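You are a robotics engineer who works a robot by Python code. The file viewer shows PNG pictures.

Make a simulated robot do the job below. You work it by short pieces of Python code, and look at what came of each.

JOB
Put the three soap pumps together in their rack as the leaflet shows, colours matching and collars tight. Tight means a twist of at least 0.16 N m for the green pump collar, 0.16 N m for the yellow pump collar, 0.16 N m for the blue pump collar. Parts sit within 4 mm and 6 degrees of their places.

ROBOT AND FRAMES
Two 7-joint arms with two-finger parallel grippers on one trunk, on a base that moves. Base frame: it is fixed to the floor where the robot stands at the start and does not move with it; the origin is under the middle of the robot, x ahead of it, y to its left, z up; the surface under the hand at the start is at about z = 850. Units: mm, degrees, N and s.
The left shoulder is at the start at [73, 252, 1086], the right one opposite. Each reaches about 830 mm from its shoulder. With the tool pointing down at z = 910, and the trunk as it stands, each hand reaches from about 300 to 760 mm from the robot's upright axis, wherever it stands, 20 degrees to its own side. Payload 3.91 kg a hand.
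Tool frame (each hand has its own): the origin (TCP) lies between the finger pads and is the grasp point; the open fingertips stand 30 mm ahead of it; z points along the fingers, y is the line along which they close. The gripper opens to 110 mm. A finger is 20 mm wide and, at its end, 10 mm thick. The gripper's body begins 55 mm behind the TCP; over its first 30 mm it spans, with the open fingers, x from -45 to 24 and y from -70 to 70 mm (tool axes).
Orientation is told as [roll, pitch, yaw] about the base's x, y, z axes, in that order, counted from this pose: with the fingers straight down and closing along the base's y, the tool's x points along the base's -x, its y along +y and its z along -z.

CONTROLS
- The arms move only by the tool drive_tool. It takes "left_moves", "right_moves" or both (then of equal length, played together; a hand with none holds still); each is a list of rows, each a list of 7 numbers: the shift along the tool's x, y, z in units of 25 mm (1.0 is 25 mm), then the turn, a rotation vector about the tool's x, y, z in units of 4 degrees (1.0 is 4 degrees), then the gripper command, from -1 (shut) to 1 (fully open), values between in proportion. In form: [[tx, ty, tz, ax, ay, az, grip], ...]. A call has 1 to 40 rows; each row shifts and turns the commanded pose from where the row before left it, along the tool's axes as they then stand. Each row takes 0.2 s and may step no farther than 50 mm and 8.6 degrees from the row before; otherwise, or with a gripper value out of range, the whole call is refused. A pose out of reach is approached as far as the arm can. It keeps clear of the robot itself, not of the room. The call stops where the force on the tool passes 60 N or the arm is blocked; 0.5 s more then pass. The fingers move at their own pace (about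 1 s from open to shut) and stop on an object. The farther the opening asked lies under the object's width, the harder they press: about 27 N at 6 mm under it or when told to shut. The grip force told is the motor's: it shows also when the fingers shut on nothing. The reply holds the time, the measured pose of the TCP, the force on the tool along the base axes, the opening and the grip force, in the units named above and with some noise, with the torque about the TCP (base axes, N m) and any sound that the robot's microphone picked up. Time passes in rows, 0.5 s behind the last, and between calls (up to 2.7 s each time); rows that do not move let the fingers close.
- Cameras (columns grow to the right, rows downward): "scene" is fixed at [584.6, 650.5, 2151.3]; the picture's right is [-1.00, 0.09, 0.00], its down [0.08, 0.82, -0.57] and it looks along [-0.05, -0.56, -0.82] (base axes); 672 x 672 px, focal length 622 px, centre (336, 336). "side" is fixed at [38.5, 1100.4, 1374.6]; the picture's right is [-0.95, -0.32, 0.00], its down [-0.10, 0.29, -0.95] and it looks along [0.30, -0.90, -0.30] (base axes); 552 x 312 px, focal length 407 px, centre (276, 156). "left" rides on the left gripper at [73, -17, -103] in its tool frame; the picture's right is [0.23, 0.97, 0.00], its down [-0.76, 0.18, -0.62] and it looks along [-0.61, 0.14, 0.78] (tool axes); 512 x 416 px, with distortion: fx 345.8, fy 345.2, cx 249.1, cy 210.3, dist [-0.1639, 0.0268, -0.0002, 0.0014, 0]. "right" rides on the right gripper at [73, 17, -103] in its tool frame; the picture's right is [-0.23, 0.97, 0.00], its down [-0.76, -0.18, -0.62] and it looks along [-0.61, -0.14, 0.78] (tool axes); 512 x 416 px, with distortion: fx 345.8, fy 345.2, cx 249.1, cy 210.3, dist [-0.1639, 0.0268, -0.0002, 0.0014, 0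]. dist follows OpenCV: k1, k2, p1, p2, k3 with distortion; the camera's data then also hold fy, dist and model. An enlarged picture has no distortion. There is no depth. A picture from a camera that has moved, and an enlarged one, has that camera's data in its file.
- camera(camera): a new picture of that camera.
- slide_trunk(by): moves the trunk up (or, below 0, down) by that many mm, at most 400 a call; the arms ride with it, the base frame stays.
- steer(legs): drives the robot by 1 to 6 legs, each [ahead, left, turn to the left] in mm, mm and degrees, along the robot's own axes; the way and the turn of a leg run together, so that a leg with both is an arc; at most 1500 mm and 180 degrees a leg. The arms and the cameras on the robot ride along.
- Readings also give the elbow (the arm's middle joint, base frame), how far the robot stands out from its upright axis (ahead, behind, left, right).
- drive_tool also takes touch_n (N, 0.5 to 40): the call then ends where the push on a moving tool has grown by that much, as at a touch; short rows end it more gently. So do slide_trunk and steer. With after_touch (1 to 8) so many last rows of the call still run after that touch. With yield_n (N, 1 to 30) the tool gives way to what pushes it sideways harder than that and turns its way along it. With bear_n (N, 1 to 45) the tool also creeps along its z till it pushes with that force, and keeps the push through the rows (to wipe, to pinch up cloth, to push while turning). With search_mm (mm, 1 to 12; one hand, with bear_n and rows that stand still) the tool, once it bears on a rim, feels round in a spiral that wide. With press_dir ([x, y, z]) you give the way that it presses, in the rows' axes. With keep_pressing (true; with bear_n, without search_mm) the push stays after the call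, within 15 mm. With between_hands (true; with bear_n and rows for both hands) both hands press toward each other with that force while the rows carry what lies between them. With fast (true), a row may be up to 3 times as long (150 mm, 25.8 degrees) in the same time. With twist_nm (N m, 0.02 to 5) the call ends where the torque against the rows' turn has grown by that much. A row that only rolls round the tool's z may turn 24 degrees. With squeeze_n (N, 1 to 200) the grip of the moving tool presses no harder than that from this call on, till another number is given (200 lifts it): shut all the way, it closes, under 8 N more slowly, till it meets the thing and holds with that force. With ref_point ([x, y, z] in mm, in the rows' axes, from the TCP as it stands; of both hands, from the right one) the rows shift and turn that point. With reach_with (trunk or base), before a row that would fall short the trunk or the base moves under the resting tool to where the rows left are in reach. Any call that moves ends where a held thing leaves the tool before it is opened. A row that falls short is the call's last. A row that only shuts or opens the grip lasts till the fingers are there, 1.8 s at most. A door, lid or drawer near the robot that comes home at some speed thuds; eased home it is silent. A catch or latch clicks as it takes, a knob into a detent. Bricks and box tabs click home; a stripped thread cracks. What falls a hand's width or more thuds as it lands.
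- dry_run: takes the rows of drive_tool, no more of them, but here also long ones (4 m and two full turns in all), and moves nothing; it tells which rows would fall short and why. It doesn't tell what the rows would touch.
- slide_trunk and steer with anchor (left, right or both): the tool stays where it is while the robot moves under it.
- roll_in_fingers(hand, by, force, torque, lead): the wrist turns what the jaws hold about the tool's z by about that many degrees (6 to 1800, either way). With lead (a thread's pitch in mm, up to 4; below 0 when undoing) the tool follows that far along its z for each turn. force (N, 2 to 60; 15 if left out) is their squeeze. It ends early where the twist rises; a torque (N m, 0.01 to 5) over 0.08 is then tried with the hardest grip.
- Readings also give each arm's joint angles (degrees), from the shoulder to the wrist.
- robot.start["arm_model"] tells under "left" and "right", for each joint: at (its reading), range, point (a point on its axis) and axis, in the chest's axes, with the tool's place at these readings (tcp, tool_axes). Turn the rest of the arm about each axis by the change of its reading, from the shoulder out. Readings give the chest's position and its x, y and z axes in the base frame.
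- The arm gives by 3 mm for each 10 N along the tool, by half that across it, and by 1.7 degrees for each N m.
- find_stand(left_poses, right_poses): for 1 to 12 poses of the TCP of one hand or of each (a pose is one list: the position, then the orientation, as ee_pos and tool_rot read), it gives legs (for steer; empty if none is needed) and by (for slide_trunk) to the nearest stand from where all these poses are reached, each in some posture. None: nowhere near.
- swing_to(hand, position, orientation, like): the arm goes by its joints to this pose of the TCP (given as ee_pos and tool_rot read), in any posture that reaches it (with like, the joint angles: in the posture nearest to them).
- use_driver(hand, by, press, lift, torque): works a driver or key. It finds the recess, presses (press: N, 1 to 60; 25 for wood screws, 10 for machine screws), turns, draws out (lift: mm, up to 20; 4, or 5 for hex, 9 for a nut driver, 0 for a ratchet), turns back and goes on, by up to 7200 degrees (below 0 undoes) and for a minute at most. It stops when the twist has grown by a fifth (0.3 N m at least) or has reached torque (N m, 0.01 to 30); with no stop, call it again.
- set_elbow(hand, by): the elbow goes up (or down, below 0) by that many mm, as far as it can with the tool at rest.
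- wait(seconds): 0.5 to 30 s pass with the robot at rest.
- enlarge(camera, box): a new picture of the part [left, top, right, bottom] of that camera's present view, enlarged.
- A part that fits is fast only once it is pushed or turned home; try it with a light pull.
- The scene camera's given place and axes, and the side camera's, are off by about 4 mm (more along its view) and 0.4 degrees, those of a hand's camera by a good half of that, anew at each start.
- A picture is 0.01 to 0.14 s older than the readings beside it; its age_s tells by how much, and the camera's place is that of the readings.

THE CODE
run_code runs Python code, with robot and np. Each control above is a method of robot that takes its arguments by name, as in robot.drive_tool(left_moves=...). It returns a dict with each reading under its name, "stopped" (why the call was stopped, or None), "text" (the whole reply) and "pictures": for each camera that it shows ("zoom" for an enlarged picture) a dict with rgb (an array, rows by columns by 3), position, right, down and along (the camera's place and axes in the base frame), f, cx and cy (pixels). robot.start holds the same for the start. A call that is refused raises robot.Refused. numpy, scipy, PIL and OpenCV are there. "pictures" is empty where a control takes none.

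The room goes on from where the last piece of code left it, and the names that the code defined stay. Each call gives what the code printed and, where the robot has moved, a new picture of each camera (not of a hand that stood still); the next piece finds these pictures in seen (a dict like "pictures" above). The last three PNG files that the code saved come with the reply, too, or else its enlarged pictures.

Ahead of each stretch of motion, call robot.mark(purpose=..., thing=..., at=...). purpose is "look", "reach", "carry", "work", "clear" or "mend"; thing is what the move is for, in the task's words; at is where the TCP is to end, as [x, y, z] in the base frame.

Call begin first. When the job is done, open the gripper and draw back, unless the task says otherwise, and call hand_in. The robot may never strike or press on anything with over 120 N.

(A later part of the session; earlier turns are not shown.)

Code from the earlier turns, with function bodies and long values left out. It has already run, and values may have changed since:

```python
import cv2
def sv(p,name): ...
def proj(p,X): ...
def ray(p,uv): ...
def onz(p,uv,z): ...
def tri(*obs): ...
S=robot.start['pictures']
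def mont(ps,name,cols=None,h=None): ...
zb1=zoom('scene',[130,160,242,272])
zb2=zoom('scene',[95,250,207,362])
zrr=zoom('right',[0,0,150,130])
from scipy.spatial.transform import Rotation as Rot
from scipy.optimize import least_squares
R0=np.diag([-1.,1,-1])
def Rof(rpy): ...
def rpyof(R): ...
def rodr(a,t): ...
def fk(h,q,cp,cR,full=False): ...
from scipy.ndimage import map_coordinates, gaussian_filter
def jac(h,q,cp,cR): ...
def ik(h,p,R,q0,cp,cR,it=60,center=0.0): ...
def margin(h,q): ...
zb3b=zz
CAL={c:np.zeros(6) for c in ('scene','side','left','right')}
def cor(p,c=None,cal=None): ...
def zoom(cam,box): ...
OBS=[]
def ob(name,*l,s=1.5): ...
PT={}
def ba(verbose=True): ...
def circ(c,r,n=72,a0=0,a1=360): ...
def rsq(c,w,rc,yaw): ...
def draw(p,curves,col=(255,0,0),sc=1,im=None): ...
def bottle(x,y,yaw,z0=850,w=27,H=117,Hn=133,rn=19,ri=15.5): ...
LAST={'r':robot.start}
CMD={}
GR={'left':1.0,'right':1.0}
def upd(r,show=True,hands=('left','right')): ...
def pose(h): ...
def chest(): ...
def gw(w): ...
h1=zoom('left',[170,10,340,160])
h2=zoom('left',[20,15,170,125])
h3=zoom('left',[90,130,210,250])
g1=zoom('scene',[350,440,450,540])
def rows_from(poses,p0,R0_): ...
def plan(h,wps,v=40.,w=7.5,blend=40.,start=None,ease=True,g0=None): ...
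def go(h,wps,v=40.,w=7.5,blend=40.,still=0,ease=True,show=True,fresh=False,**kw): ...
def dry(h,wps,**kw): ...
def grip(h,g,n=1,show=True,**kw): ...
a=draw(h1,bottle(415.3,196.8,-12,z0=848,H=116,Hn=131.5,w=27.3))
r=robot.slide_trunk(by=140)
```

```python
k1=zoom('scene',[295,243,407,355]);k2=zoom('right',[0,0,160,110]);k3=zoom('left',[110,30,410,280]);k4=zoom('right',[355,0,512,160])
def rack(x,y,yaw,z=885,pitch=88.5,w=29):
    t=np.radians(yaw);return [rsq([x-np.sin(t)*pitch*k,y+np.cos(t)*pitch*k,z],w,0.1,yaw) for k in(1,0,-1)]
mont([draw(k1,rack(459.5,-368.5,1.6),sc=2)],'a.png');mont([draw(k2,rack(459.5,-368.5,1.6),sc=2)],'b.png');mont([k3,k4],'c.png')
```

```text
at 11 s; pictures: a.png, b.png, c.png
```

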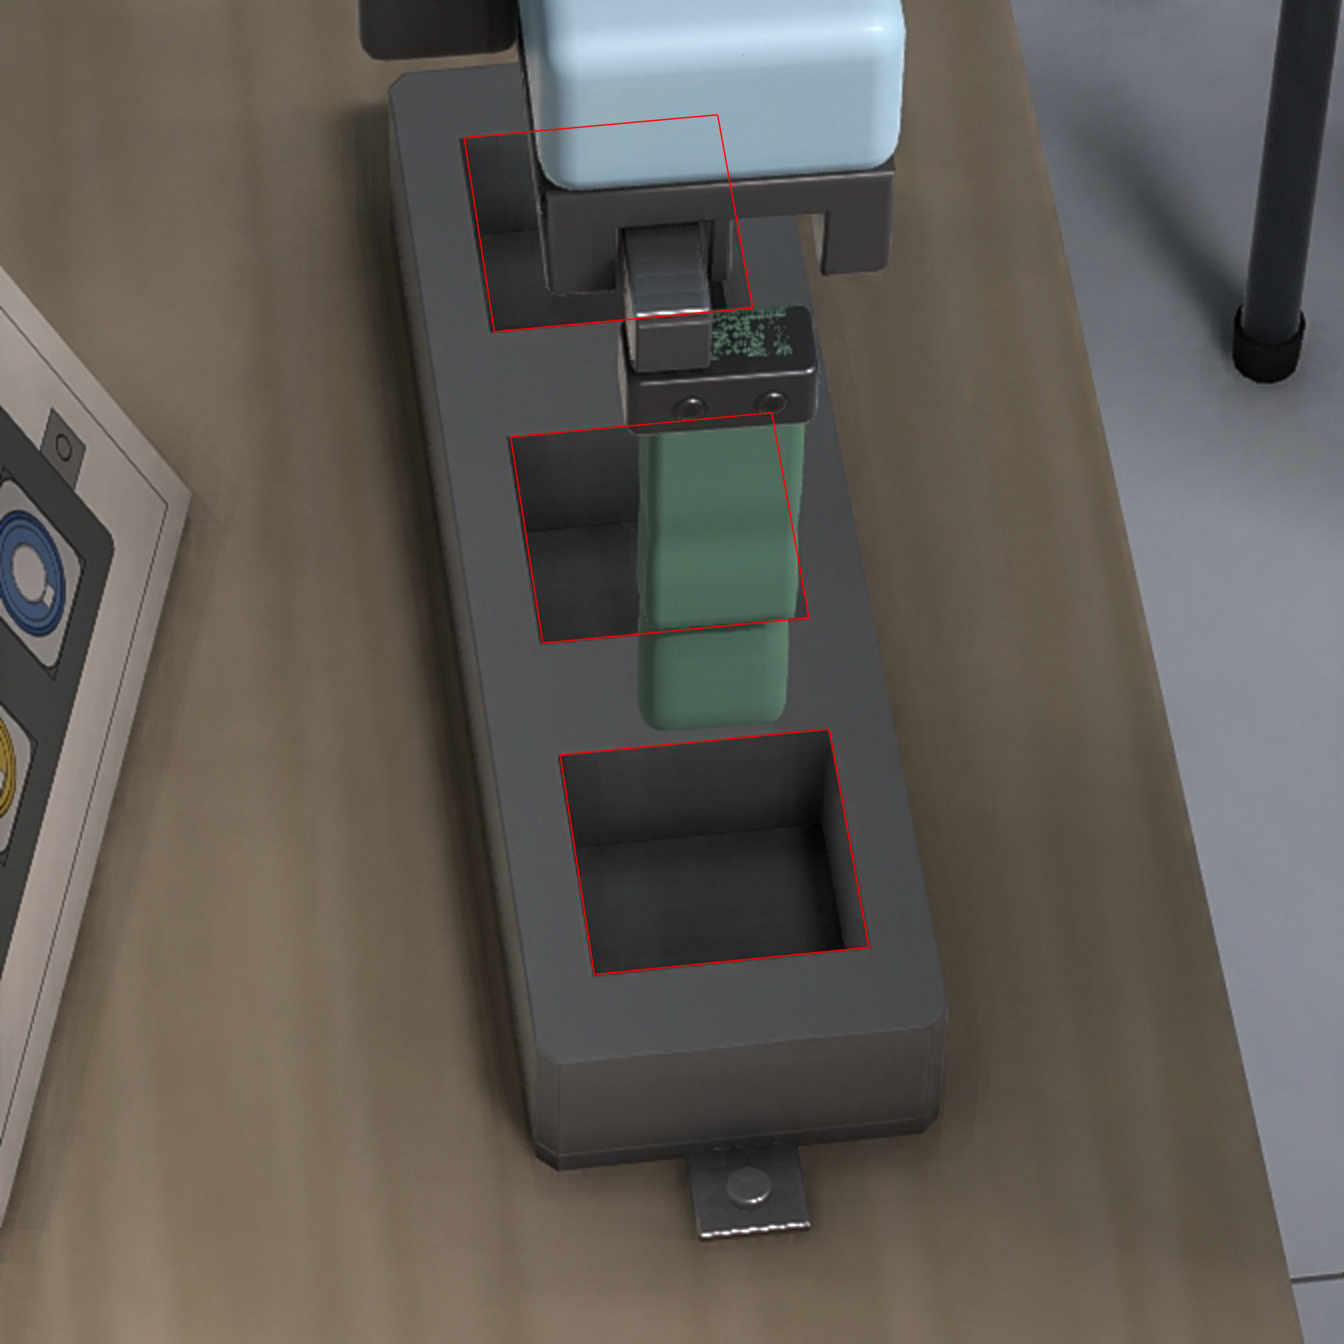

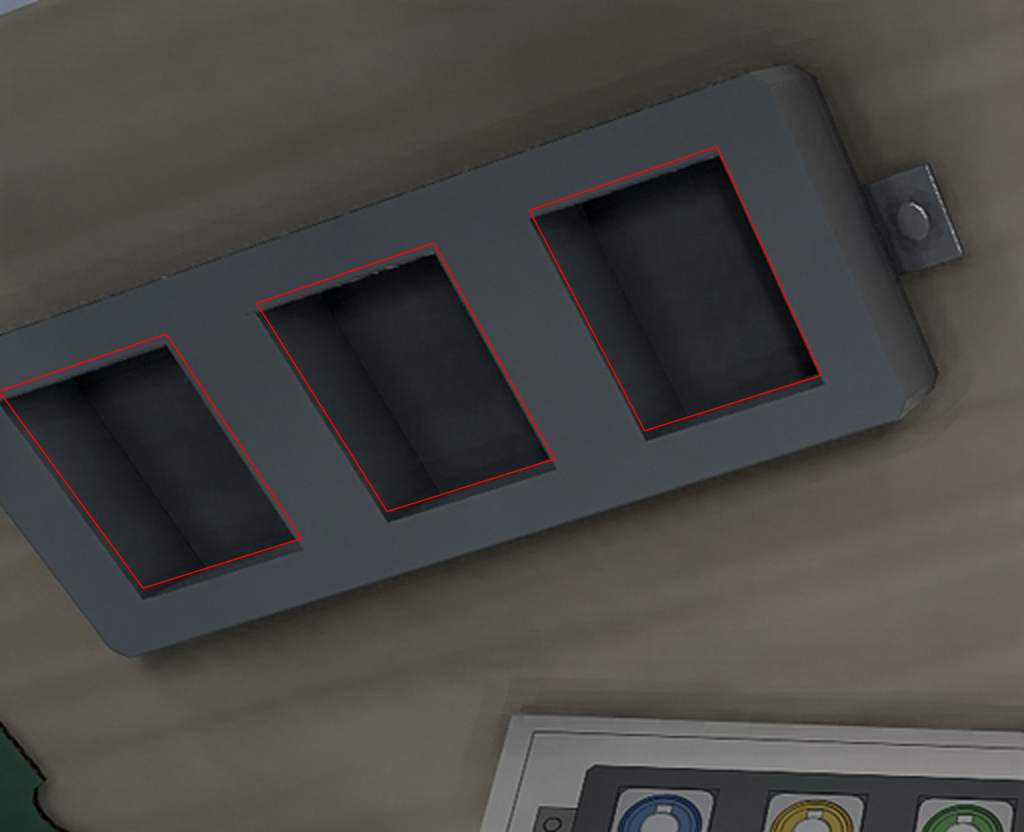

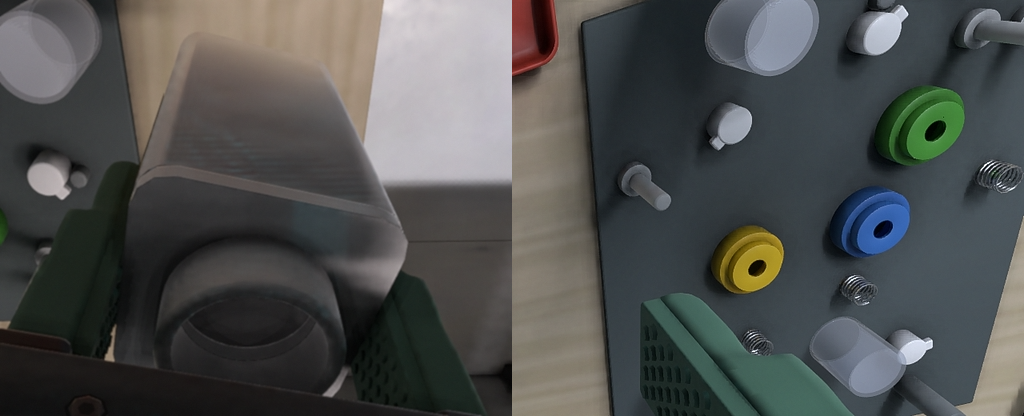

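```python
OBS[:]=[o for o in OBS if not(o[0]=='pG_fl' and o[1]['cam']!='right')]
hf=lambda u,v:((u+.5)/2-.5,(v+.5)/2-.5)
ob('pG_fl',(k1,hf(869,947)),(k2,hf(720,156)));ob('pG_bl',(k1,hf(593,975)),(k2,hf(822,384)))
ob('pG_fr',(k1,hf(830,731)),(k2,hf(530,218)),(zrr,(143,143)));ob('pG_br',(k1,hf(558,756)),(k2,hf(647,440)),(zrr,(228,277)))
ob('pY_fl',(k1,hf(809,618)),(k2,hf(436,254)),(zrr,(84,164)));ob('pY_bl',(k1,hf(541,644)),(k2,hf(556,468)),(zrr,(172,293)))
ob('pY_br',(k1,hf(508,437)),(k2,hf(389,521)),(zrr,(70,325)));ob('pB_bl',(k1,hf(492,333)),(k2,hf(302,548)));ob('pB_br',(k1,hf(461,138)),(k2,hf(145,599)))
ob('colY',(k4,(757-512,267)));ob('colB',(k4,(883-512,229)));ob('colG',(k4,(935-512,131)));ob('head1',(k4,(735-512,127)));ob('head2',(k4,(879-512,33)));ob('head3',(k4,(912-512,350)));ob('stem1',(k4,(663-512,202)));ob('mat2',(k4,(582-512,23)))
ob('head2',(k3,(47,176)))
ba()
for kw in [dict(right_poses=[[1200,-300,1000,0,0,0]]),dict(right_poses=[[968,-327,960,0,0,0]]),dict(left_poses=[[968,-327,960,0,0,0]]),dict(right_poses=[[897,-640,960,0,0,12],[460,-280,1020,0,0,0],[462,-457,960,0,0,0]],left_poses=[[460,-368,960,0,0,-88]])]:
    print(robot.find_stand(**kw)['text'])
mont([zoom('scene',[440,370,672,602])],'a.png');mont([zoom('side',[280,150,552,312])],'b.png')
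```

```text
scene [-0.35  0.3  -4.29  0.05 -0.17 -0.01]
side [ 0.13  0.59 -3.31 -0.24  0.18 -0.06]
left [-0.91  0.29 -2.51 -0.15 -0.06 -0.04]
right [-0.09 -0.08  3.83  0.01  0.07  0.12]
body1 [839.3 172.2 990.8] [('scene', 0.4), ('side', 0.5)]
body2 [835.5 266.6 990.8] [('scene', 0.7), ('side', 1.1)]
body3 [830.2 363.7 991.4] [('scene', 1.2), ('side', 2.0)]
cap1 [518.  191.6 917.8] [('scene', 1.1), ('left', 2.1), ('left', 2.3)]
cap2 [778.7 158.  919. ] [('scene', 0.6), ('side', 0.8)]
cap3 [771.6 295.  917.3] [('scene', 0.8), ('side', 1.9), ('left', 7.3)]
colB [668.8 298.1 883.4] [('scene', 0.6), ('side', 2.2), ('left', 1.1), ('right', 0.9)]
colG [606.4 319.3 884. ] [('scene', 0.1), ('left', 0.4), ('left', 0.1), ('right', 0.7)]
colY [677.7 208.5 883. ] [('scene', 0.5), ('scene', 0.2), ('side', 0.7), ('left', 0.5), ('right', 0.5)]
head1 [573.5 186.9 876.2] [('scene', 0.8), ('side', 2.4), ('left', 1.4), ('left', 1.6), ('right', 1.5)]
head2 [540.2 276.  874.9] [('scene', 0.6), ('side', 0.8), ('left', 1.4), ('right', 1.8), ('left', 1.0)]
head3 [785.6 348.  875.1] [('scene', 0.6), ('side', 0.5), ('left', 1.5), ('right', 0.9)]
lf1 [ 817.2  -45.8 1114.5] [('scene', 0.1), ('side', 0.2)]
lf2 [ 704.9 -462.1 1107. ] [('scene', 1.1), ('side', 2.5)]
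lf3 [665.9  -7.2 851.6] [('scene', 6.7), ('side', 4.4), ('right', 4.1)]
lf4 [ 560.4 -418.   847. ] [('scene', 1.3), ('side', 1.4), ('right', 1.6)]
mat1 [477.3 410.9 852. ] [('scene', 0.9), ('side', 1.2), ('left', 1.2), ('left', 0.6)]
mat2 [492.3  90.6 852. ] [('scene', 0.3), ('left', 1.3), ('right', 0.8)]
neckY0 [414.8 197.  978.6] [('left', 1.1), ('side', 3.8), ('scene', 2.1)]
pB_bl [ 490.6 -433.4  878. ] [('scene', 0.5), ('right', 0.8)]
pB_br [ 492.5 -490.6  879.7] [('scene', 0.6), ('right', 0.9)]
pG_bl [ 485.3 -252.5  881.9] [('right', 1.7), ('side', 1.6), ('scene', 0.7), ('scene', 0.4), ('right', 0.3)]
pG_br [ 487.2 -310.8  881.3] [('scene', 0.4), ('right', 0.3), ('right', 0.5)]
pG_fl [ 427.1 -252.8  883.9] [('right', 1.2), ('scene', 0.5), ('right', 0.6)]
pG_fr [ 428.4 -313.4  879.9] [('scene', 0.2), ('right', 0.9), ('right', 0.8)]
pY_bl [ 487.9 -342.5  880. ] [('scene', 0.4), ('right', 0.2), ('right', 0.5)]
pY_br [ 489.8 -401.2  880.1] [('scene', 0.1), ('right', 0.0), ('right', 0.1)]
pY_fl [ 429.7 -343.   881.9] [('scene', 0.4), ('right', 0.4), ('right', 0.4)]
peg2 [520.  331.2 866.3] [('scene', 0.7), ('side', 1.2), ('left', 1.1), ('left', 0.8)]
peg3 [517.9 381.3 866. ] [('scene', 0.4), ('side', 0.6), ('left', 1.9), ('left', 1.8)]
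stem1 [597.  122.4 925.8] [('scene', 0.8), ('side', 0.9), ('right', 0.5)]
stem2 [554.  345.8 927.2] [('scene', 0.6), ('side', 0.4), ('left', 0.5)]
stem3 [558.5 379.6 926.9] [('scene', 0.6), ('side', 0.5), ('left', 0.4)]
legs: None
by: None
legs: [[225.0, -150.0, 0.0], [0.0, 0.0, 60.0]]
by: 0.0
legs: [[225.0, -375.0, 0.0], [0.0, 0.0, -60.0]]
by: 0.0
legs: [[225.0, -525.0, 0.0], [0.0, 0.0, 30.0]]
by: 0.0
at 11 s; pictures: scene, side, a.png, b.png
```

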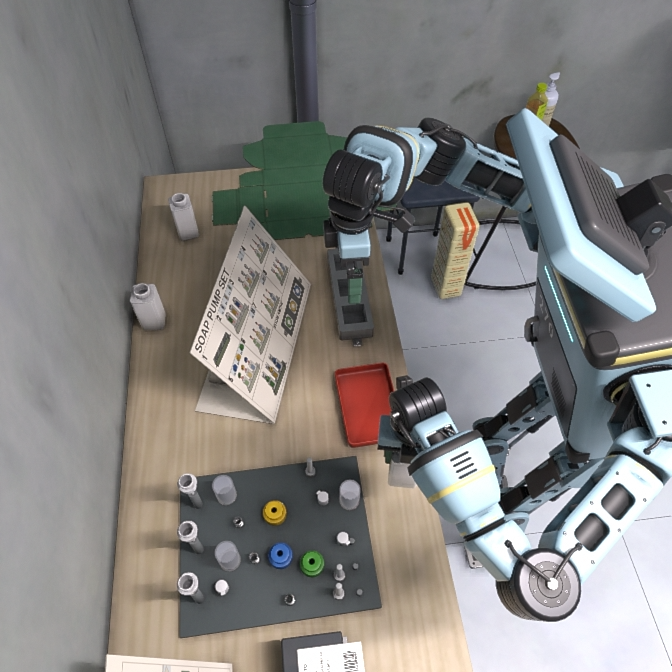

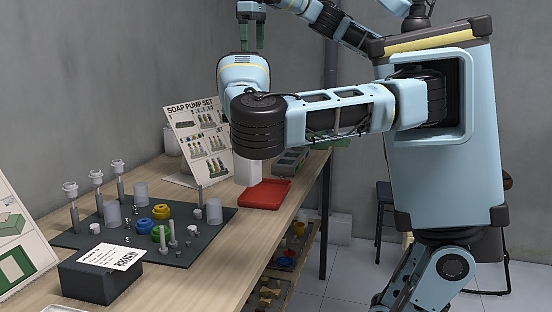

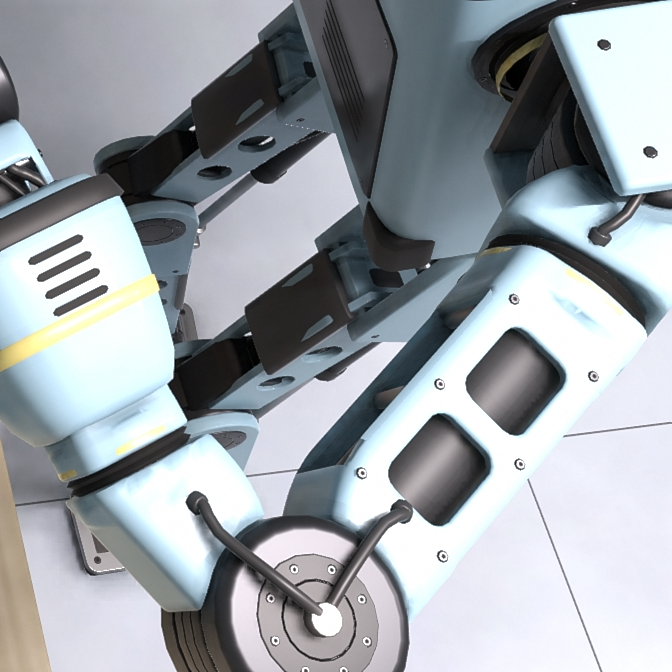

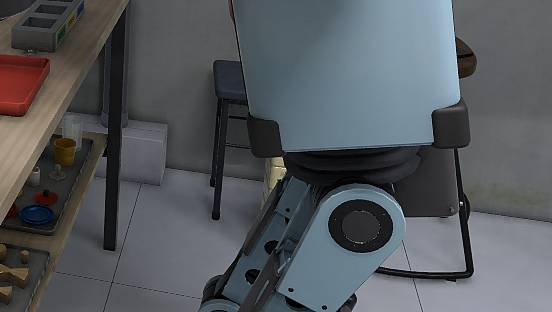

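```python
cpU,cRU=chest();cpU=cpU-np.array([1.2,-1.2,0])
def Rz(a): return Rot.from_euler('z',a,degrees=True).as_matrix()
def chest_at(x,y,hd,cp=None,cR=None):
    cp=cpU if cp is None else cp;cR=cRU if cR is None else cR
    return np.array([x,y,0])+Rz(hd)@cp,Rz(hd)@cR
PK={'G':np.array([457.0,-282.3]),'Y':np.array([459.4,-372.0]),'B':np.array([461.9,-461.7])};RY=1.6
def test(h,stand,L,seed,**kw):
    cp,cR=chest_at(*stand,**kw);out=[]
    for nm,p,e in L:
        q,err,pts=ik(h,np.array(p,float),Rof(e),seed,cp,cR,center=20,it=80)
        print('  ',nm,np.round(q).astype(int),'err %.1f'%err,'elbow',np.round(pts[3]).astype(int),'margin %.0f'%margin(h,q))
stP=(190,-520,30)
test('left',stP,[('Y hi',[*PK['Y'],1010],[0,0,-88]),('Y',[*PK['Y'],955],[0,0,-88])],[96,44,-72,114,90,-104,0])
test('right',stP,[('B1 hi',[897,-641,1050],[0,0,12]),('B1',[897,-641,955],[0,0,12])]+[(k+str(y),[*PK[k],z],[0,0,y]) for k in 'GB' for y,z in((0,1100),(-90,960),(-178,960))],[100,20,-70,70,-70,100,-60])
```

```text
Y hi [ 109   11 -102  117   90  -78  -13] err 0.0 elbow [ 351  -91 1266] margin 27
   Y [ 100   11 -104  115   81  -78  -13] err 0.0 elbow [ 352  -91 1214] margin 29
   B1 hi [ 109   53  -99   67  -85   87 -149] err 0.0 elbow [ 652 -829 1254] margin 23
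   B1 [  96   52  -94   64  -90   79 -150] err 0.0 elbow [ 653 -821 1204] margin 22
   G0 [121   2 -98  99 -73  80 -56] err 0.0 elbow [ 603 -550 1334] margin 25
   G-90 [ 100    2 -102   98  -94   78   37] err 0.0 elbow [ 613 -540 1215] margin 25
   G-178 [ 100    2 -102   98  -95   79  125] err 0.0 elbow [ 613 -541 1213] margin 25
   B0 [124  29 -98 136 -75  79 -46] err 0.0 elbow [ 652 -700 1340] margin 8
   B-90 [ 102   28 -107  134 -104   78   48] err 0.0 elbow [ 666 -682 1220] margin 10
   B-178 [  99   28 -105  134 -104   80  136] err 0.0 elbow [ 666 -686 1209] margin 10
at 11 s; pictures: none, as the robot has not moved
```

```python
def leg_to(x,y,hd):
    x0,y0,h0=LAST['r']['robot x, y, heading'];d=hd-h0;t=np.radians(d)
    s=1 if abs(t)<1e-3 else np.sin(t/2)/(t/2)
    v=Rz(-(h0+d/2))@np.array([x-x0,y-y0,0])/s
    return [float(v[0]),float(v[1]),float(d)]
lg=leg_to(190,-520,30);print(lg)
r=robot.steer(legs=[lg]);upd(r);print(r['robot x, y, heading'],r['chest position'],r['stands out']);CMD.clear()
dry('left',[([*PK['Y'],1075],[0,0,-70],None),([*PK['Y'],1008],[0,0,-88.4],None)])
```

```text
[48.15607860578858, -556.3202947922812, 29.9]
t 16.7 stopped None
 left p[450.5, -146.2, 1094.2] rot[0.1, -0.2, 107.3] F[-0.6, 0.1, -0.4] T[0.0, 0.0, 0.03] w55.5 g27.3 q[96, 44, -72, 114, 90, -104, 147]
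 right p[646.0, -330.8, 1338.6] rot[0.1, 0.1, 29.4] F[-0.1, 0.2, 1.0] T[0.0, 0.02, 0.03] w110.2 g0.0 q[129, 9, -79, 59, -74, 115, -123]
[189.2, -522.8, 29.3] [189.2, -519.4, 1241.7] [547.0, 280.0, 536.0, 348.0]
28 every row is in reach
at 17 s; pictures: scene, right, left, side
```

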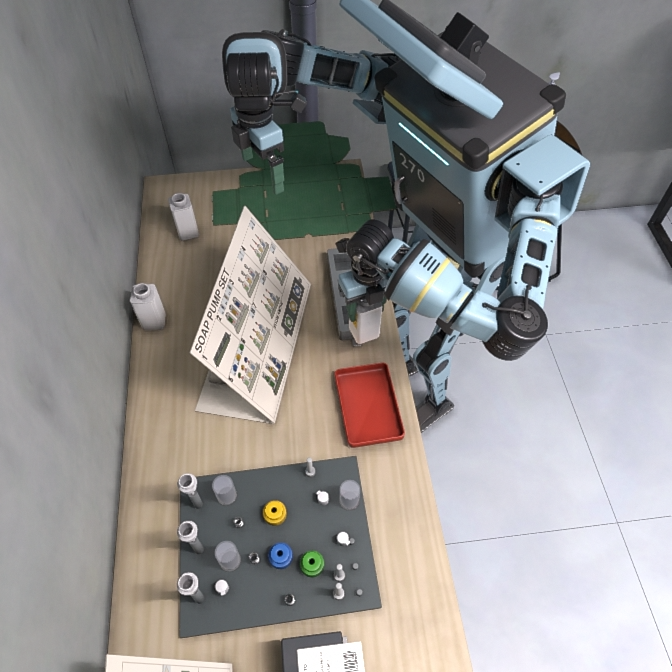

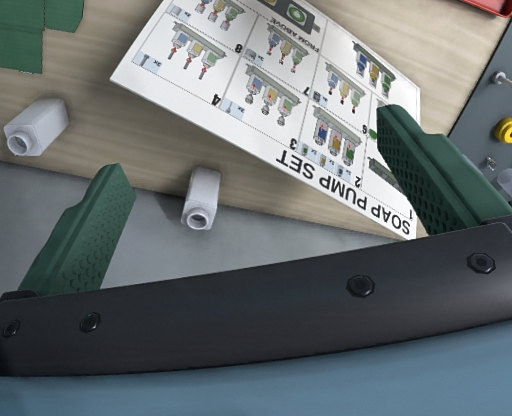

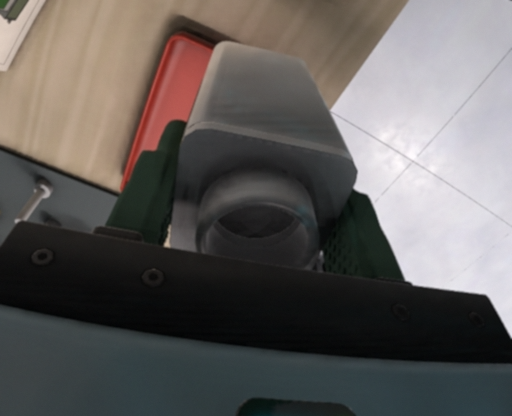

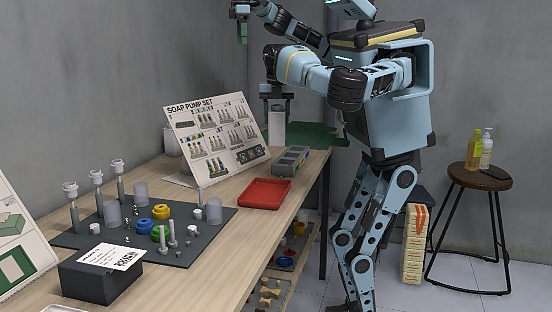

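```python
m1=zoom('right',[0,85,95,165]);m2=zoom('right',[155,155,255,240]);m3=zoom('side',[232,82,324,152]);m4=zoom('left',[140,25,390,280]);m5=zoom('scene',[310,255,422,367])
def tcp_from_cam(p,h):
    M={'left':(np.array([73,-17,-103.]),np.array([0.2272,0.9738,0]),np.array([-0.6063,0.1414,0.7826])),'right':(np.array([73,17,-103.]),np.array([-0.2272,0.9738,0]),np.array([-0.6063,-0.1414,0.7826]))}[h]
    A=np.c_[M[1],np.cross(M[2],M[1]),M[2]];B=np.c_[p['right'],p['down'],p['along']]
    U,_,Vt=np.linalg.svd(B@A.T);R=U@Vt
    return p['position']-R@M[0],R
pt,Rt=tcp_from_cam(m4,'left');print(pt,rpyof(Rt))
def held(curves,p,R):
    """curves given in a frame with z up at the TCP, yaw 0 tool; returns them in the base frame"""
    return [(R@R0.T@c.T).T+p for c in curves]
cv=held(bottle(-2.6,0,0,z0=-104,H=116,Hn=131.5,w=27.9),pt,Rt)
mont([m1,m2],'a.png');mont([draw(m3,cv,sc=2),draw(m4,cv,sc=2)],'b.png');mont([draw(m5,cv)],'c.png')
```

```text
[ 450.2 -145.9 1094.8] [  0.1  -0.2 107.4]
at 17 s; pictures: a.png, c.png
```

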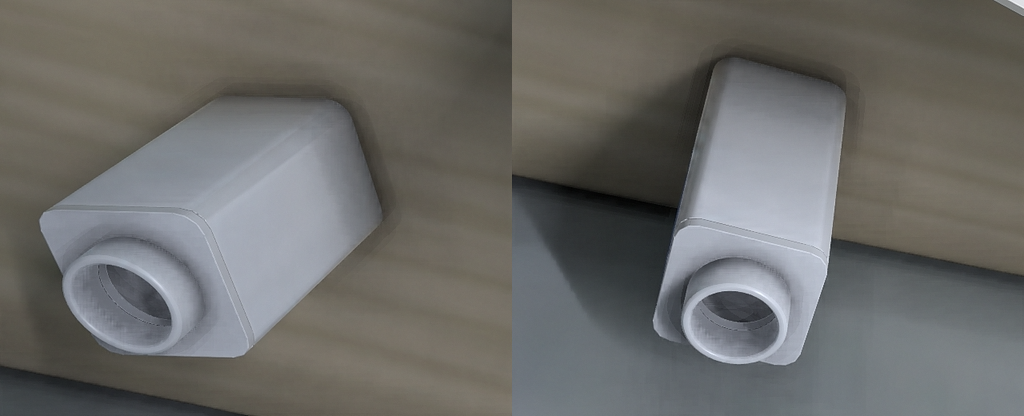

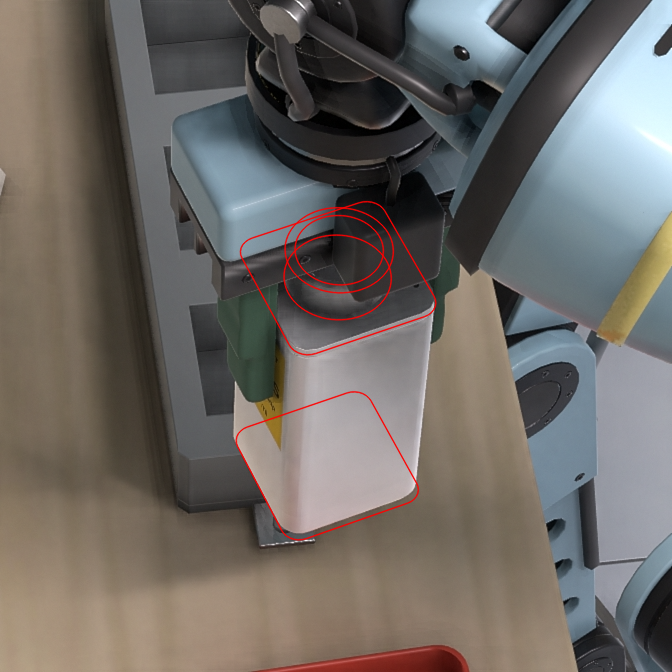

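```python
def dens(c,step=1.0):
    s=np.r_[0,np.cumsum(np.linalg.norm(np.diff(c,axis=0),axis=1))];n=max(3,int(s[-1]/step));u=np.linspace(0,s[-1],n)
    return np.stack([np.interp(u,s,c[:,j]) for j in range(3)],1)
def edges(p,uv,nrm,k,sig=1.2,thr=2.0):
    if '_g' not in p or p.get('_sig')!=sig:
        p['_g']=[gaussian_filter(p['rgb'][...,c].astype(float),sig) for c in range(3)];p['_sig']=sig
    t=np.arange(-k-1,k+1.01,.5);Q=uv[:,None,:]+t[None,:,None]*nrm[:,None,:]-0.5
    I=np.stack([map_coordinates(g,[Q[...,1],Q[...,0]],order=1,mode='nearest') for g in p['_g']],-1)
    G=np.linalg.norm(I[:,2:]-I[:,:-2],axis=-1)/np.sqrt(3);tt=t[1:-1]
    j=np.argmax(G*np.exp(-(tt/(1.3*k))**2)[None],1);j=np.clip(j,1,len(tt)-2);i=np.arange(len(uv))
    a,b,c=G[i,j-1],G[i,j],G[i,j+1];ok=(b>=a)&(b>=c)&(b>thr)
    d=tt[j]+np.clip(.25*(a-c)/np.where(np.abs(a-2*b+c)>1e-9,a-2*b+c,-1),-.5,.5)
    H,W=p['rgb'].shape[:2];ok&=(uv[:,0]>3)&(uv[:,0]<W-3)&(uv[:,1]>3)&(uv[:,1]<H-3)
    if p.get('mask') is not None: ok&=p['mask'][np.clip(uv[:,1].astype(int),0,H-1),np.clip(uv[:,0].astype(int),0,W-1)]
    return d,ok,b
def efit(model,x0,pics,ks=(10,6,4,3),prior=None,thr=2.0,show=None,sc=1):
    """model(x,pc)-> list of Nx3 polylines (fixed N) visible in the corrected picture pc"""
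    x=np.array(x0,float);pcs=[cor(p) for p in pics];x00=x.copy()
    for k in ks:
        data=[]
        for p,pc in zip(pics,pcs):
            L=[proj(pc,c) for c in model(x,pc)];uv=np.vstack(L);tg=np.vstack([np.gradient(l,axis=0) for l in L])
            n=np.c_[-tg[:,1],tg[:,0]]/(np.linalg.norm(tg,axis=1,keepdims=True)+1e-12)
            d,ok,b=edges(p,uv,n,k,thr=thr);data.append((uv+d[:,None]*n,n,ok))
        def f(x):
            r=[(((proj(pc,np.vstack(model(x,pc)))-e)*n).sum(1))[ok] for pc,(e,n,ok) in zip(pcs,data)]
            return np.concatenate(r+([(x-x00)/np.array(prior)] if prior is not None else []))
        s=least_squares(f,x,loss='cauchy',f_scale=max(.7,k/5));x=s.x
    if show:
        ims=[]
        for p,pc,(e,n,ok) in zip(pics,pcs,data):
            im=cv2.resize(p['rgb'],None,fx=sc,fy=sc,interpolation=cv2.INTER_CUBIC)
            g=im.mean()
            if g<90: im=(255*(im/255.)**(np.log(100/255)/np.log(max(g,10)/255))).astype(np.uint8)
            for c in model(x,pc):
                for u in proj(pc,c)[::2]: cv2.circle(im,tuple(np.round((u*sc-.5)*16).astype(int).tolist()),12,(255,0,0),-1,cv2.LINE_AA,4)
            ims.append(im)
        mont(ims,show,cols=min(len(ims),max(1,1500//max(i.shape[1] for i in ims))))
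    r=s.fun;print('fit',np.array2string(x,precision=2),'n',len(r),'med %.2f'%np.median(np.abs(r)),'inl %.2f'%np.mean(np.abs(r)<1.2))
    return x
def line(a,b,n=25): return np.array(a)[None]+(np.array(b)-np.array(a))[None]*np.linspace(0,1,n)[:,None]
def box_edges(T,pc,w,H,rc=7.,top=True,bottom=True,vert=True,zr=(0.02,0.95)):
    """T=(origin at bottom centre, R); visible edges of a rounded box"""
    o,R=T;c=R.T@(pc['position']-o);out=[]
    cs=np.array([(1,1),(-1,1),(-1,-1),(1,-1)])*(w-rc)
    if vert:
        a0=np.arctan2(-c[1],-c[0]);best=[]
        for sgn in (1,-1):
            cand=[]
            for q in cs:
                d=q-c[:2];D=np.linalg.norm(d);a=(np.arctan2(d[1],d[0])-a0+np.pi)%(2*np.pi)-np.pi+sgn*np.arcsin(rc/D)
                cand.append((sgn*a,c[:2]+np.sqrt(D*D-rc*rc)*np.array([np.cos(a+a0),np.sin(a+a0)])))
            t=max(cand,key=lambda u:u[0])[1];out.append(line([*t,H*zr[0]],[*t,H*zr[1]],40))
    for i in range(4):
        n=np.array([(0,1),(-1,0),(0,-1),(1,0)][i]);a=cs[i]+n*rc;b=cs[(i+1)%4]+n*rc
        vis=pc.setdefault('_v%d'%i,bool(n@c[:2]>w+3))
        if bottom and vis: out.append(line([*a,0],[*b,0]))
        if top: out.append(line([*a,H],[*b,H]))
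    return [(R@l.T).T+o for l in out]
ob('neck1',(m1,(117,303)),(zb1,(292,226)));ob('neck2',(m2,(734-512,323)),(zb2,(950-672,237)))
ba(False);print(CAL,PT['neck1'],PT['neck2'])
def mB(x,pc):
    return box_edges((np.array([x[0],x[1],x[2]]),Rz(x[3])),pc,x[4],x[5])+[circ([x[0],x[1],x[2]+x[6]],x[7],60)]
xB1=efit(mB,[*PT['neck1'][:2],PT['neck1'][2]-131.5,12.5,27.8,117,130.5,19],[m1,zb1],show='a.png')
xB2=efit(mB,[*PT['neck2'][:2],PT['neck2'][2]-131.5,-2,27.8,117,130.5,19],[m2,zb2],show='b.png')
def mH(x,pc):
    R=Rt@R0.T@Rot.from_euler('xyz',[0,x[3],0],degrees=True).as_matrix()
    return box_edges((pt+R@np.array([x[0],x[1],x[2]]),R),pc,x[4],x[5],top=pc['cam']=='left')
xH=efit(mH,[-2.6,0,-104,0,27.8,117],[m4,m3],show='c.png',prior=[3,3,3,1,.1,.3])
```

```text
{'scene': array([-2.1,  0.3, -1.2,  0. , -0.1, -0. ]), 'side': array([-0.4,  0.1, -0.5, -0.2,  0.2, -0. ]), 'left': array([-1.1,  0.6, -2.5, -0.2, -0.1, -0.1]), 'right': array([ 0.3, -0.2,  3.5, -0. ,  0.1,  0.2])} [ 897.6 -642.3  978.9] [ 970.3 -329.   980.4]
fit [ 897.67 -640.23  849.45   14.29   27.96  114.93  131.94   17.12] n 410 med 0.36 inl 0.91
fit [ 970.72 -328.84  850.77   -1.27   28.12  114.61  132.14   17.17] n 413 med 0.33 inl 0.92
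fit [   0.57    0.16 -102.69    1.38   28.01  111.08] n 229 med 0.22 inl 0.97
at 17 s; pictures: a.png, b.png, c.png
```

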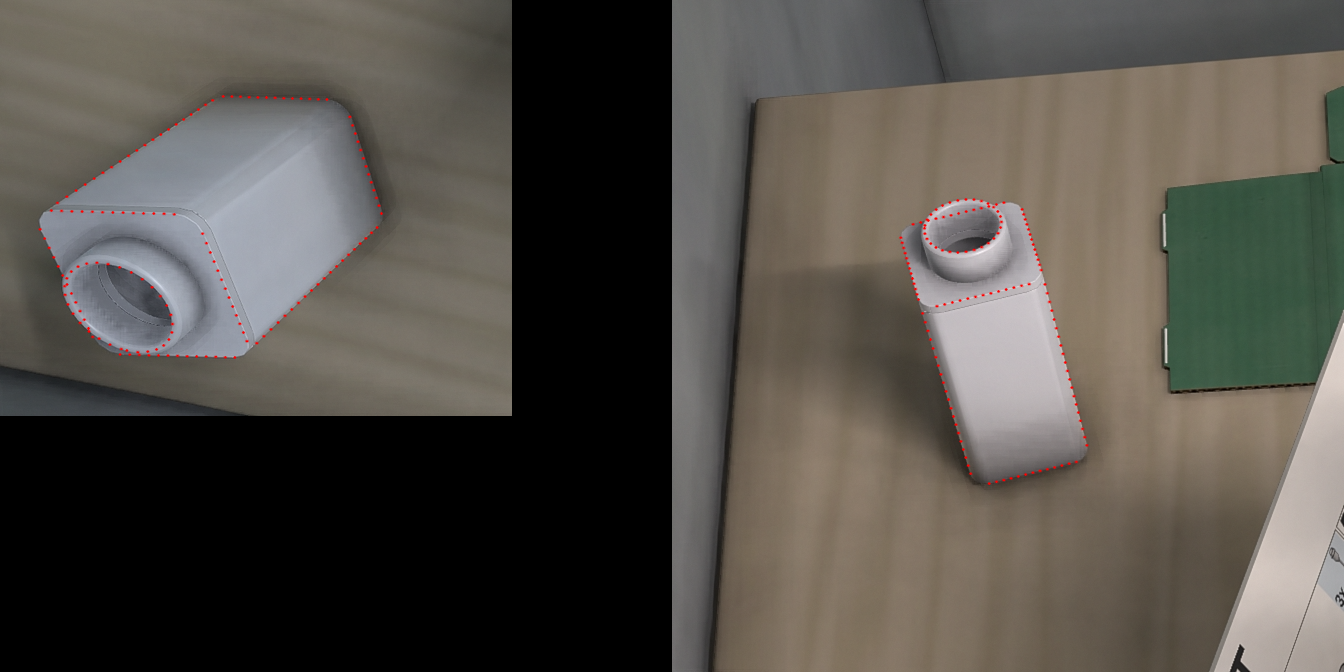

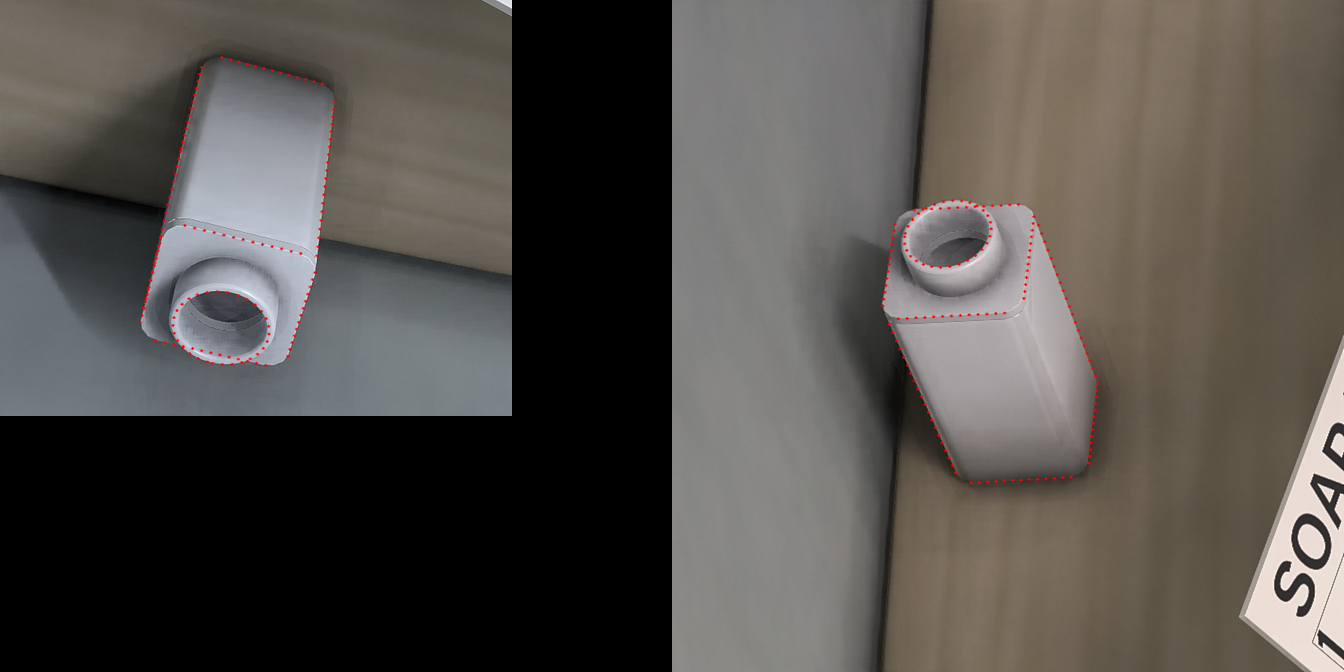

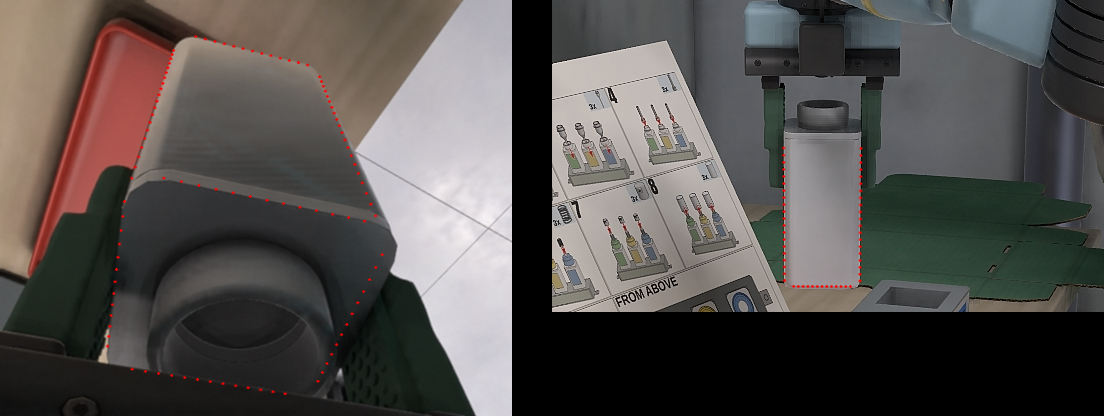

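```python
robot.mark(purpose='carry',thing='yellow bottle',at=[459.5,-374,955])
go('left',[([459.5,-374,1070],[0,0,-70],None),([459.5,-374,997],[0,0,-88.4],None)],w=8)
n1=zoom('left',[150,0,350,160]);n2=zoom('side',[250,105,342,180]);n3=zoom('scene',[300,245,412,357])
pt,Rt=tcp_from_cam(n1,'left');print(pt,rpyof(Rt))
mont([n1,n2],'a.png');mont([n3],'b.png')
```

```text
t 22.5 stopped None
 left p[459.4, -374.2, 997.5] rot[0.2, 0.0, -88.2] F[0.4, -0.9, -1.0] T[-0.01, 0.02, 0.01] w55.5 g26.4 q[92, 14, -89, 116, 79, -94, -15]
  off [-0.1 -0.2  0.5] rows 27
   ["left joints allow a turn about the tool's z of: [150.0, -190.0]"]
[ 458.9 -372.7  995.4] [  0.3   0.  -88.1]
at 22 s; pictures: scene, left, side, a.png, b.png
```

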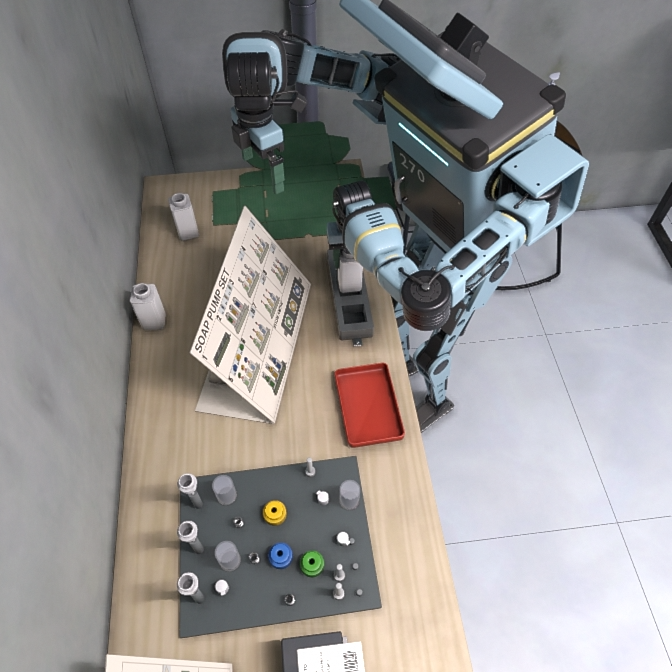

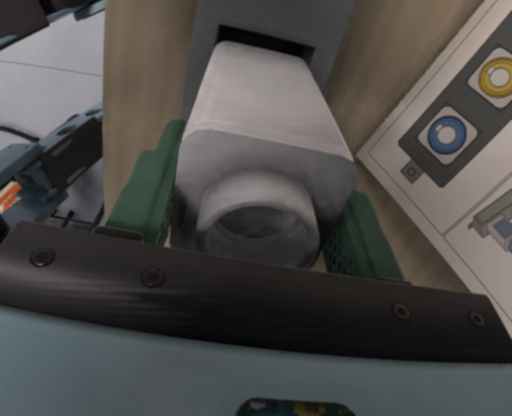

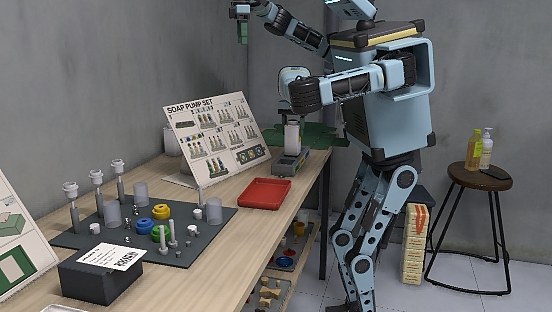

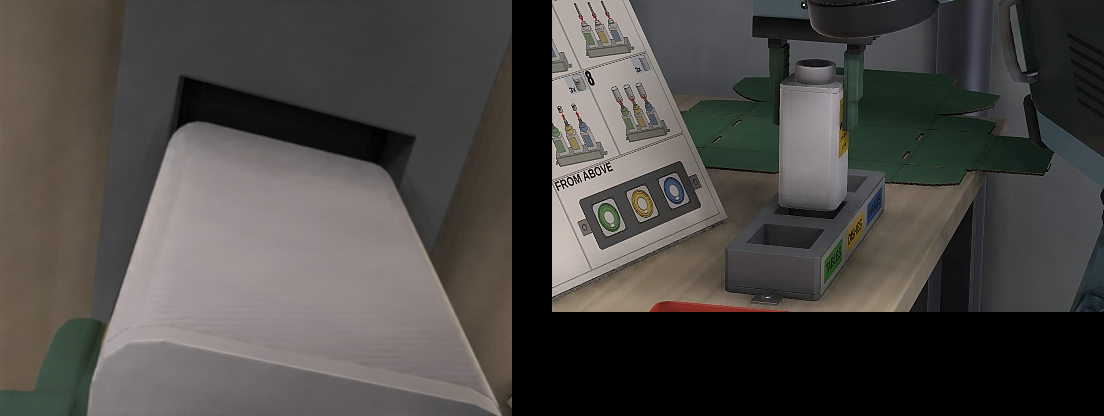

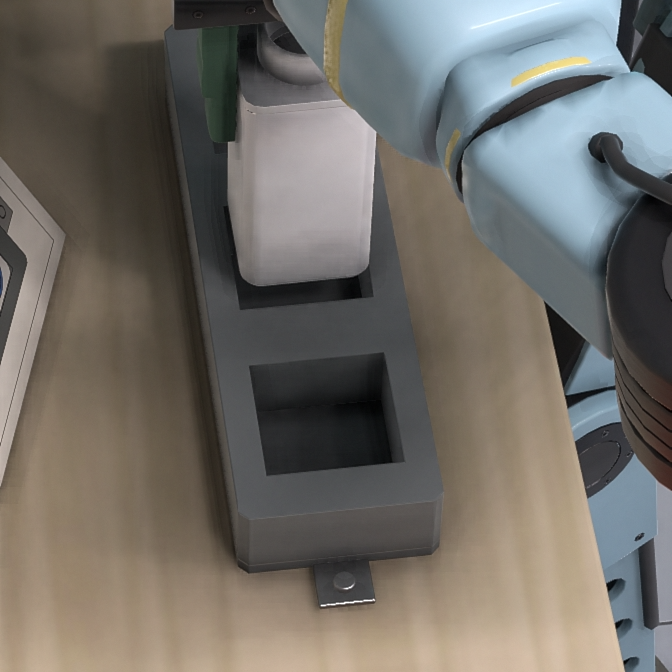

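```python
p=dict(seen['left']);print(tcp_from_cam(p,'left')[0])
n1=zoom('left',[150,0,350,160]);print(tcp_from_cam(n1,'left')[0])
ob('pY_fl',(n1,(181,74)));ob('pY_bl',(n1,(416,137)));ob('pY_fl',(n3,(373,297)));ob('pY_bl',(n3,(240,309)))
ob('pG_bl',(n2,(746-552,241)));ob('pG_fl',(n2,(812-552,249)));ob('pG_fr',(n2,(826-552,229)));ob('pG_br',(n2,(764-552,223)))
ba(False);print(CAL)
for n in PT:
    if n[0]=='p' and n[1] in 'GYB':print(n,PT[n])
def mW(x,pc):
    R=Rot.from_euler('xyz',[x[4],x[5],x[3]],degrees=True).as_matrix()
    return box_edges((x[:3],R),pc,28.,115.,top=False,zr=(.04,.6))
xW=efit(mW,[459.5,-372,892,1.7,0,0],[n1,n2,n3],show='a.png',prior=[5,5,5,1,1,1])
```

```text
[ 458.9 -372.7  995.4]
[ 458.9 -372.7  995.4]
{'scene': array([-2.3,  0.1,  1.6,  0. , -0.1, -0. ]), 'side': array([-0.6, -0.3,  2. , -0.2,  0.2,  0. ]), 'left': array([-1.7,  1. , -2.3, -0.1, -0.1, -0. ]), 'right': array([ 0.6, -0.2,  4.7,  0. ,  0.1,  0.2])}
pG_bl [ 485.2 -248.6  886.1]
pG_fl [ 427.4 -250.1  886. ]
pB_bl [ 490.4 -427.5  882.9]
pB_br [ 492.2 -483.5  885.2]
pG_br [ 487.1 -306.1  885.9]
pG_fr [ 428.9 -307.9  885.7]
pY_bl [ 487.9 -335.3  887.8]
pY_br [ 489.6 -396.1  883.8]
pY_fl [ 430.2 -336.8  887.9]
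fit [ 459.38 -371.23  893.3     2.52    0.25   -0.16] n 285 med 0.29 inl 0.98
at 22 s; pictures: a.png
```

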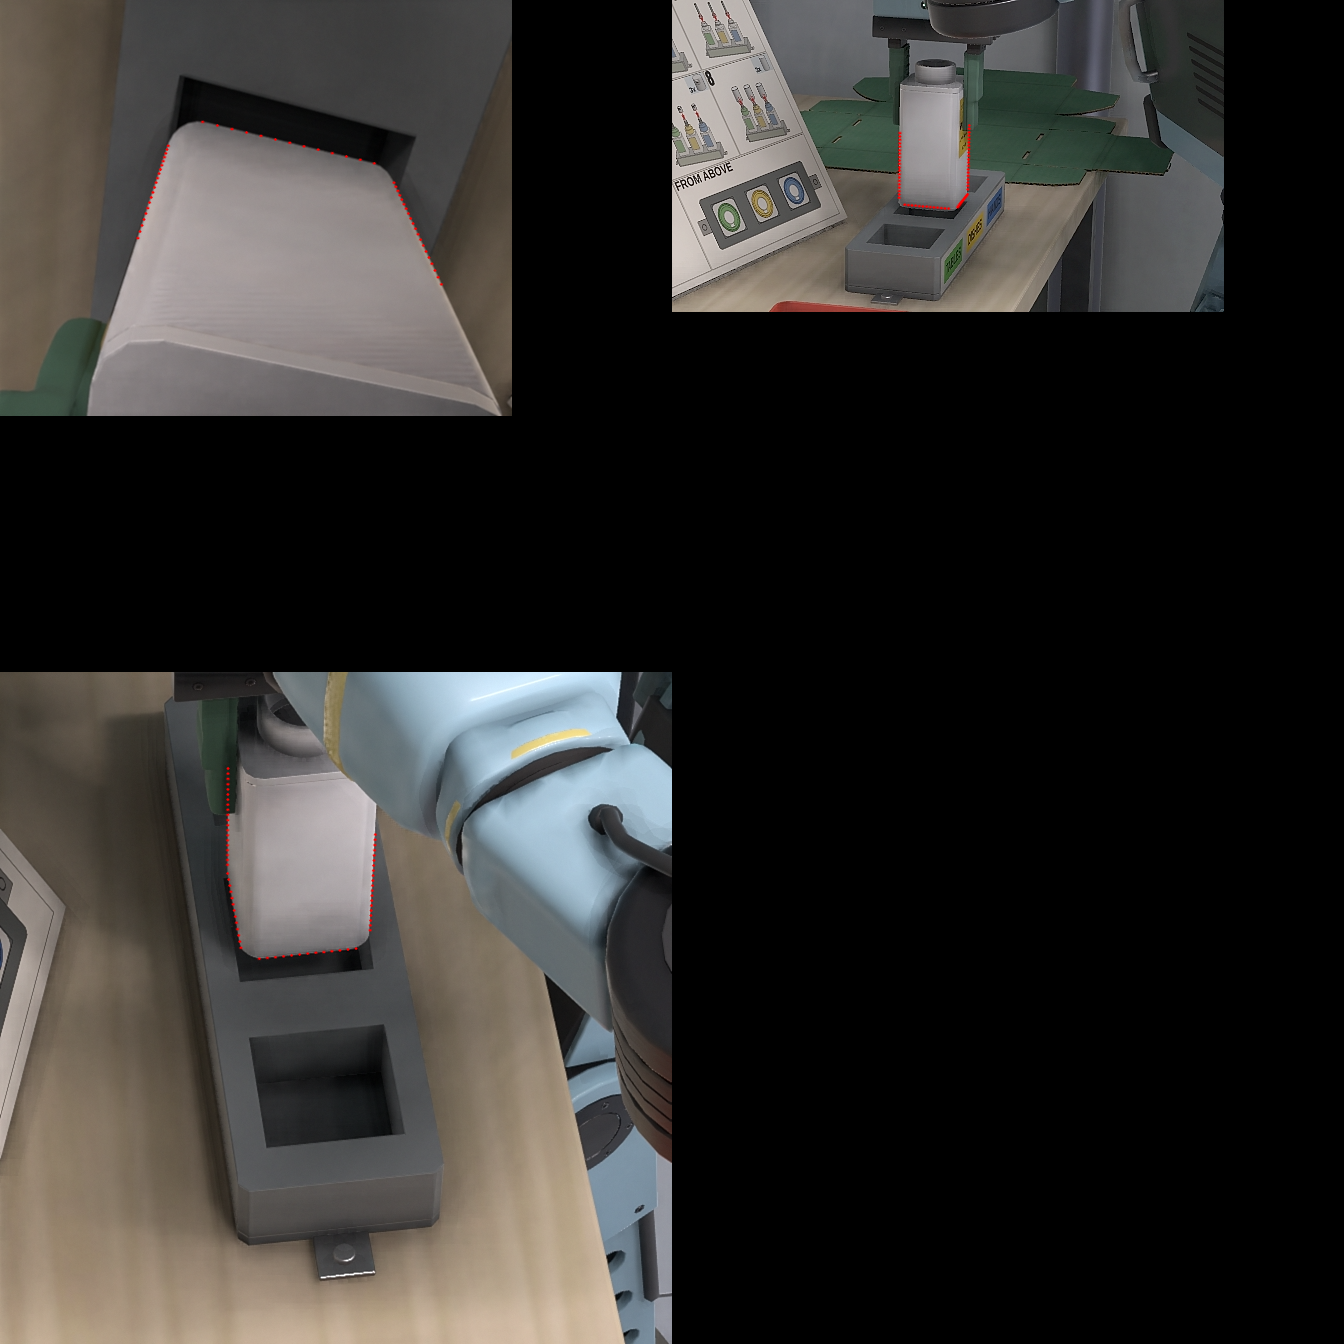

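```python
def mRack(x,pc):
    R=Rz(x[3]);o=np.array(x[:3]);w=x[5];P=x[4];L=[]
    def ln(a,b,n=25):L.append((R@line([*a,0],[*b,0],n).T).T+o)
    ln((-w+2,w),(w-2,w),40)
    if pc['cam']!='left':
        ln((-w+2,P+w),(w-2,P+w));ln((-w+2,P-w),(w-2,P-w));ln((w,P-w+2),(w,P+w-2));ln((-w,P-w+2),(-w,P+w-2))
        ln((-w,w-2),(-w,w-12),6);ln((w,w-2),(w,w-12),6)
    else: ln((-w,w-1),(-w,w-14),15);ln((w,w-1),(w,w-14),15)
    return L
xR=efit(mRack,[459.7,-366,887,1.6,87,29],[n1,n2,n3],ks=(6,4,3),show='a.png',thr=1.0)
```

```text
fit [ 459.77 -365.51  886.38    1.76   87.85   29.07] n 299 med 0.36 inl 0.99
at 22 s; pictures: a.png
```

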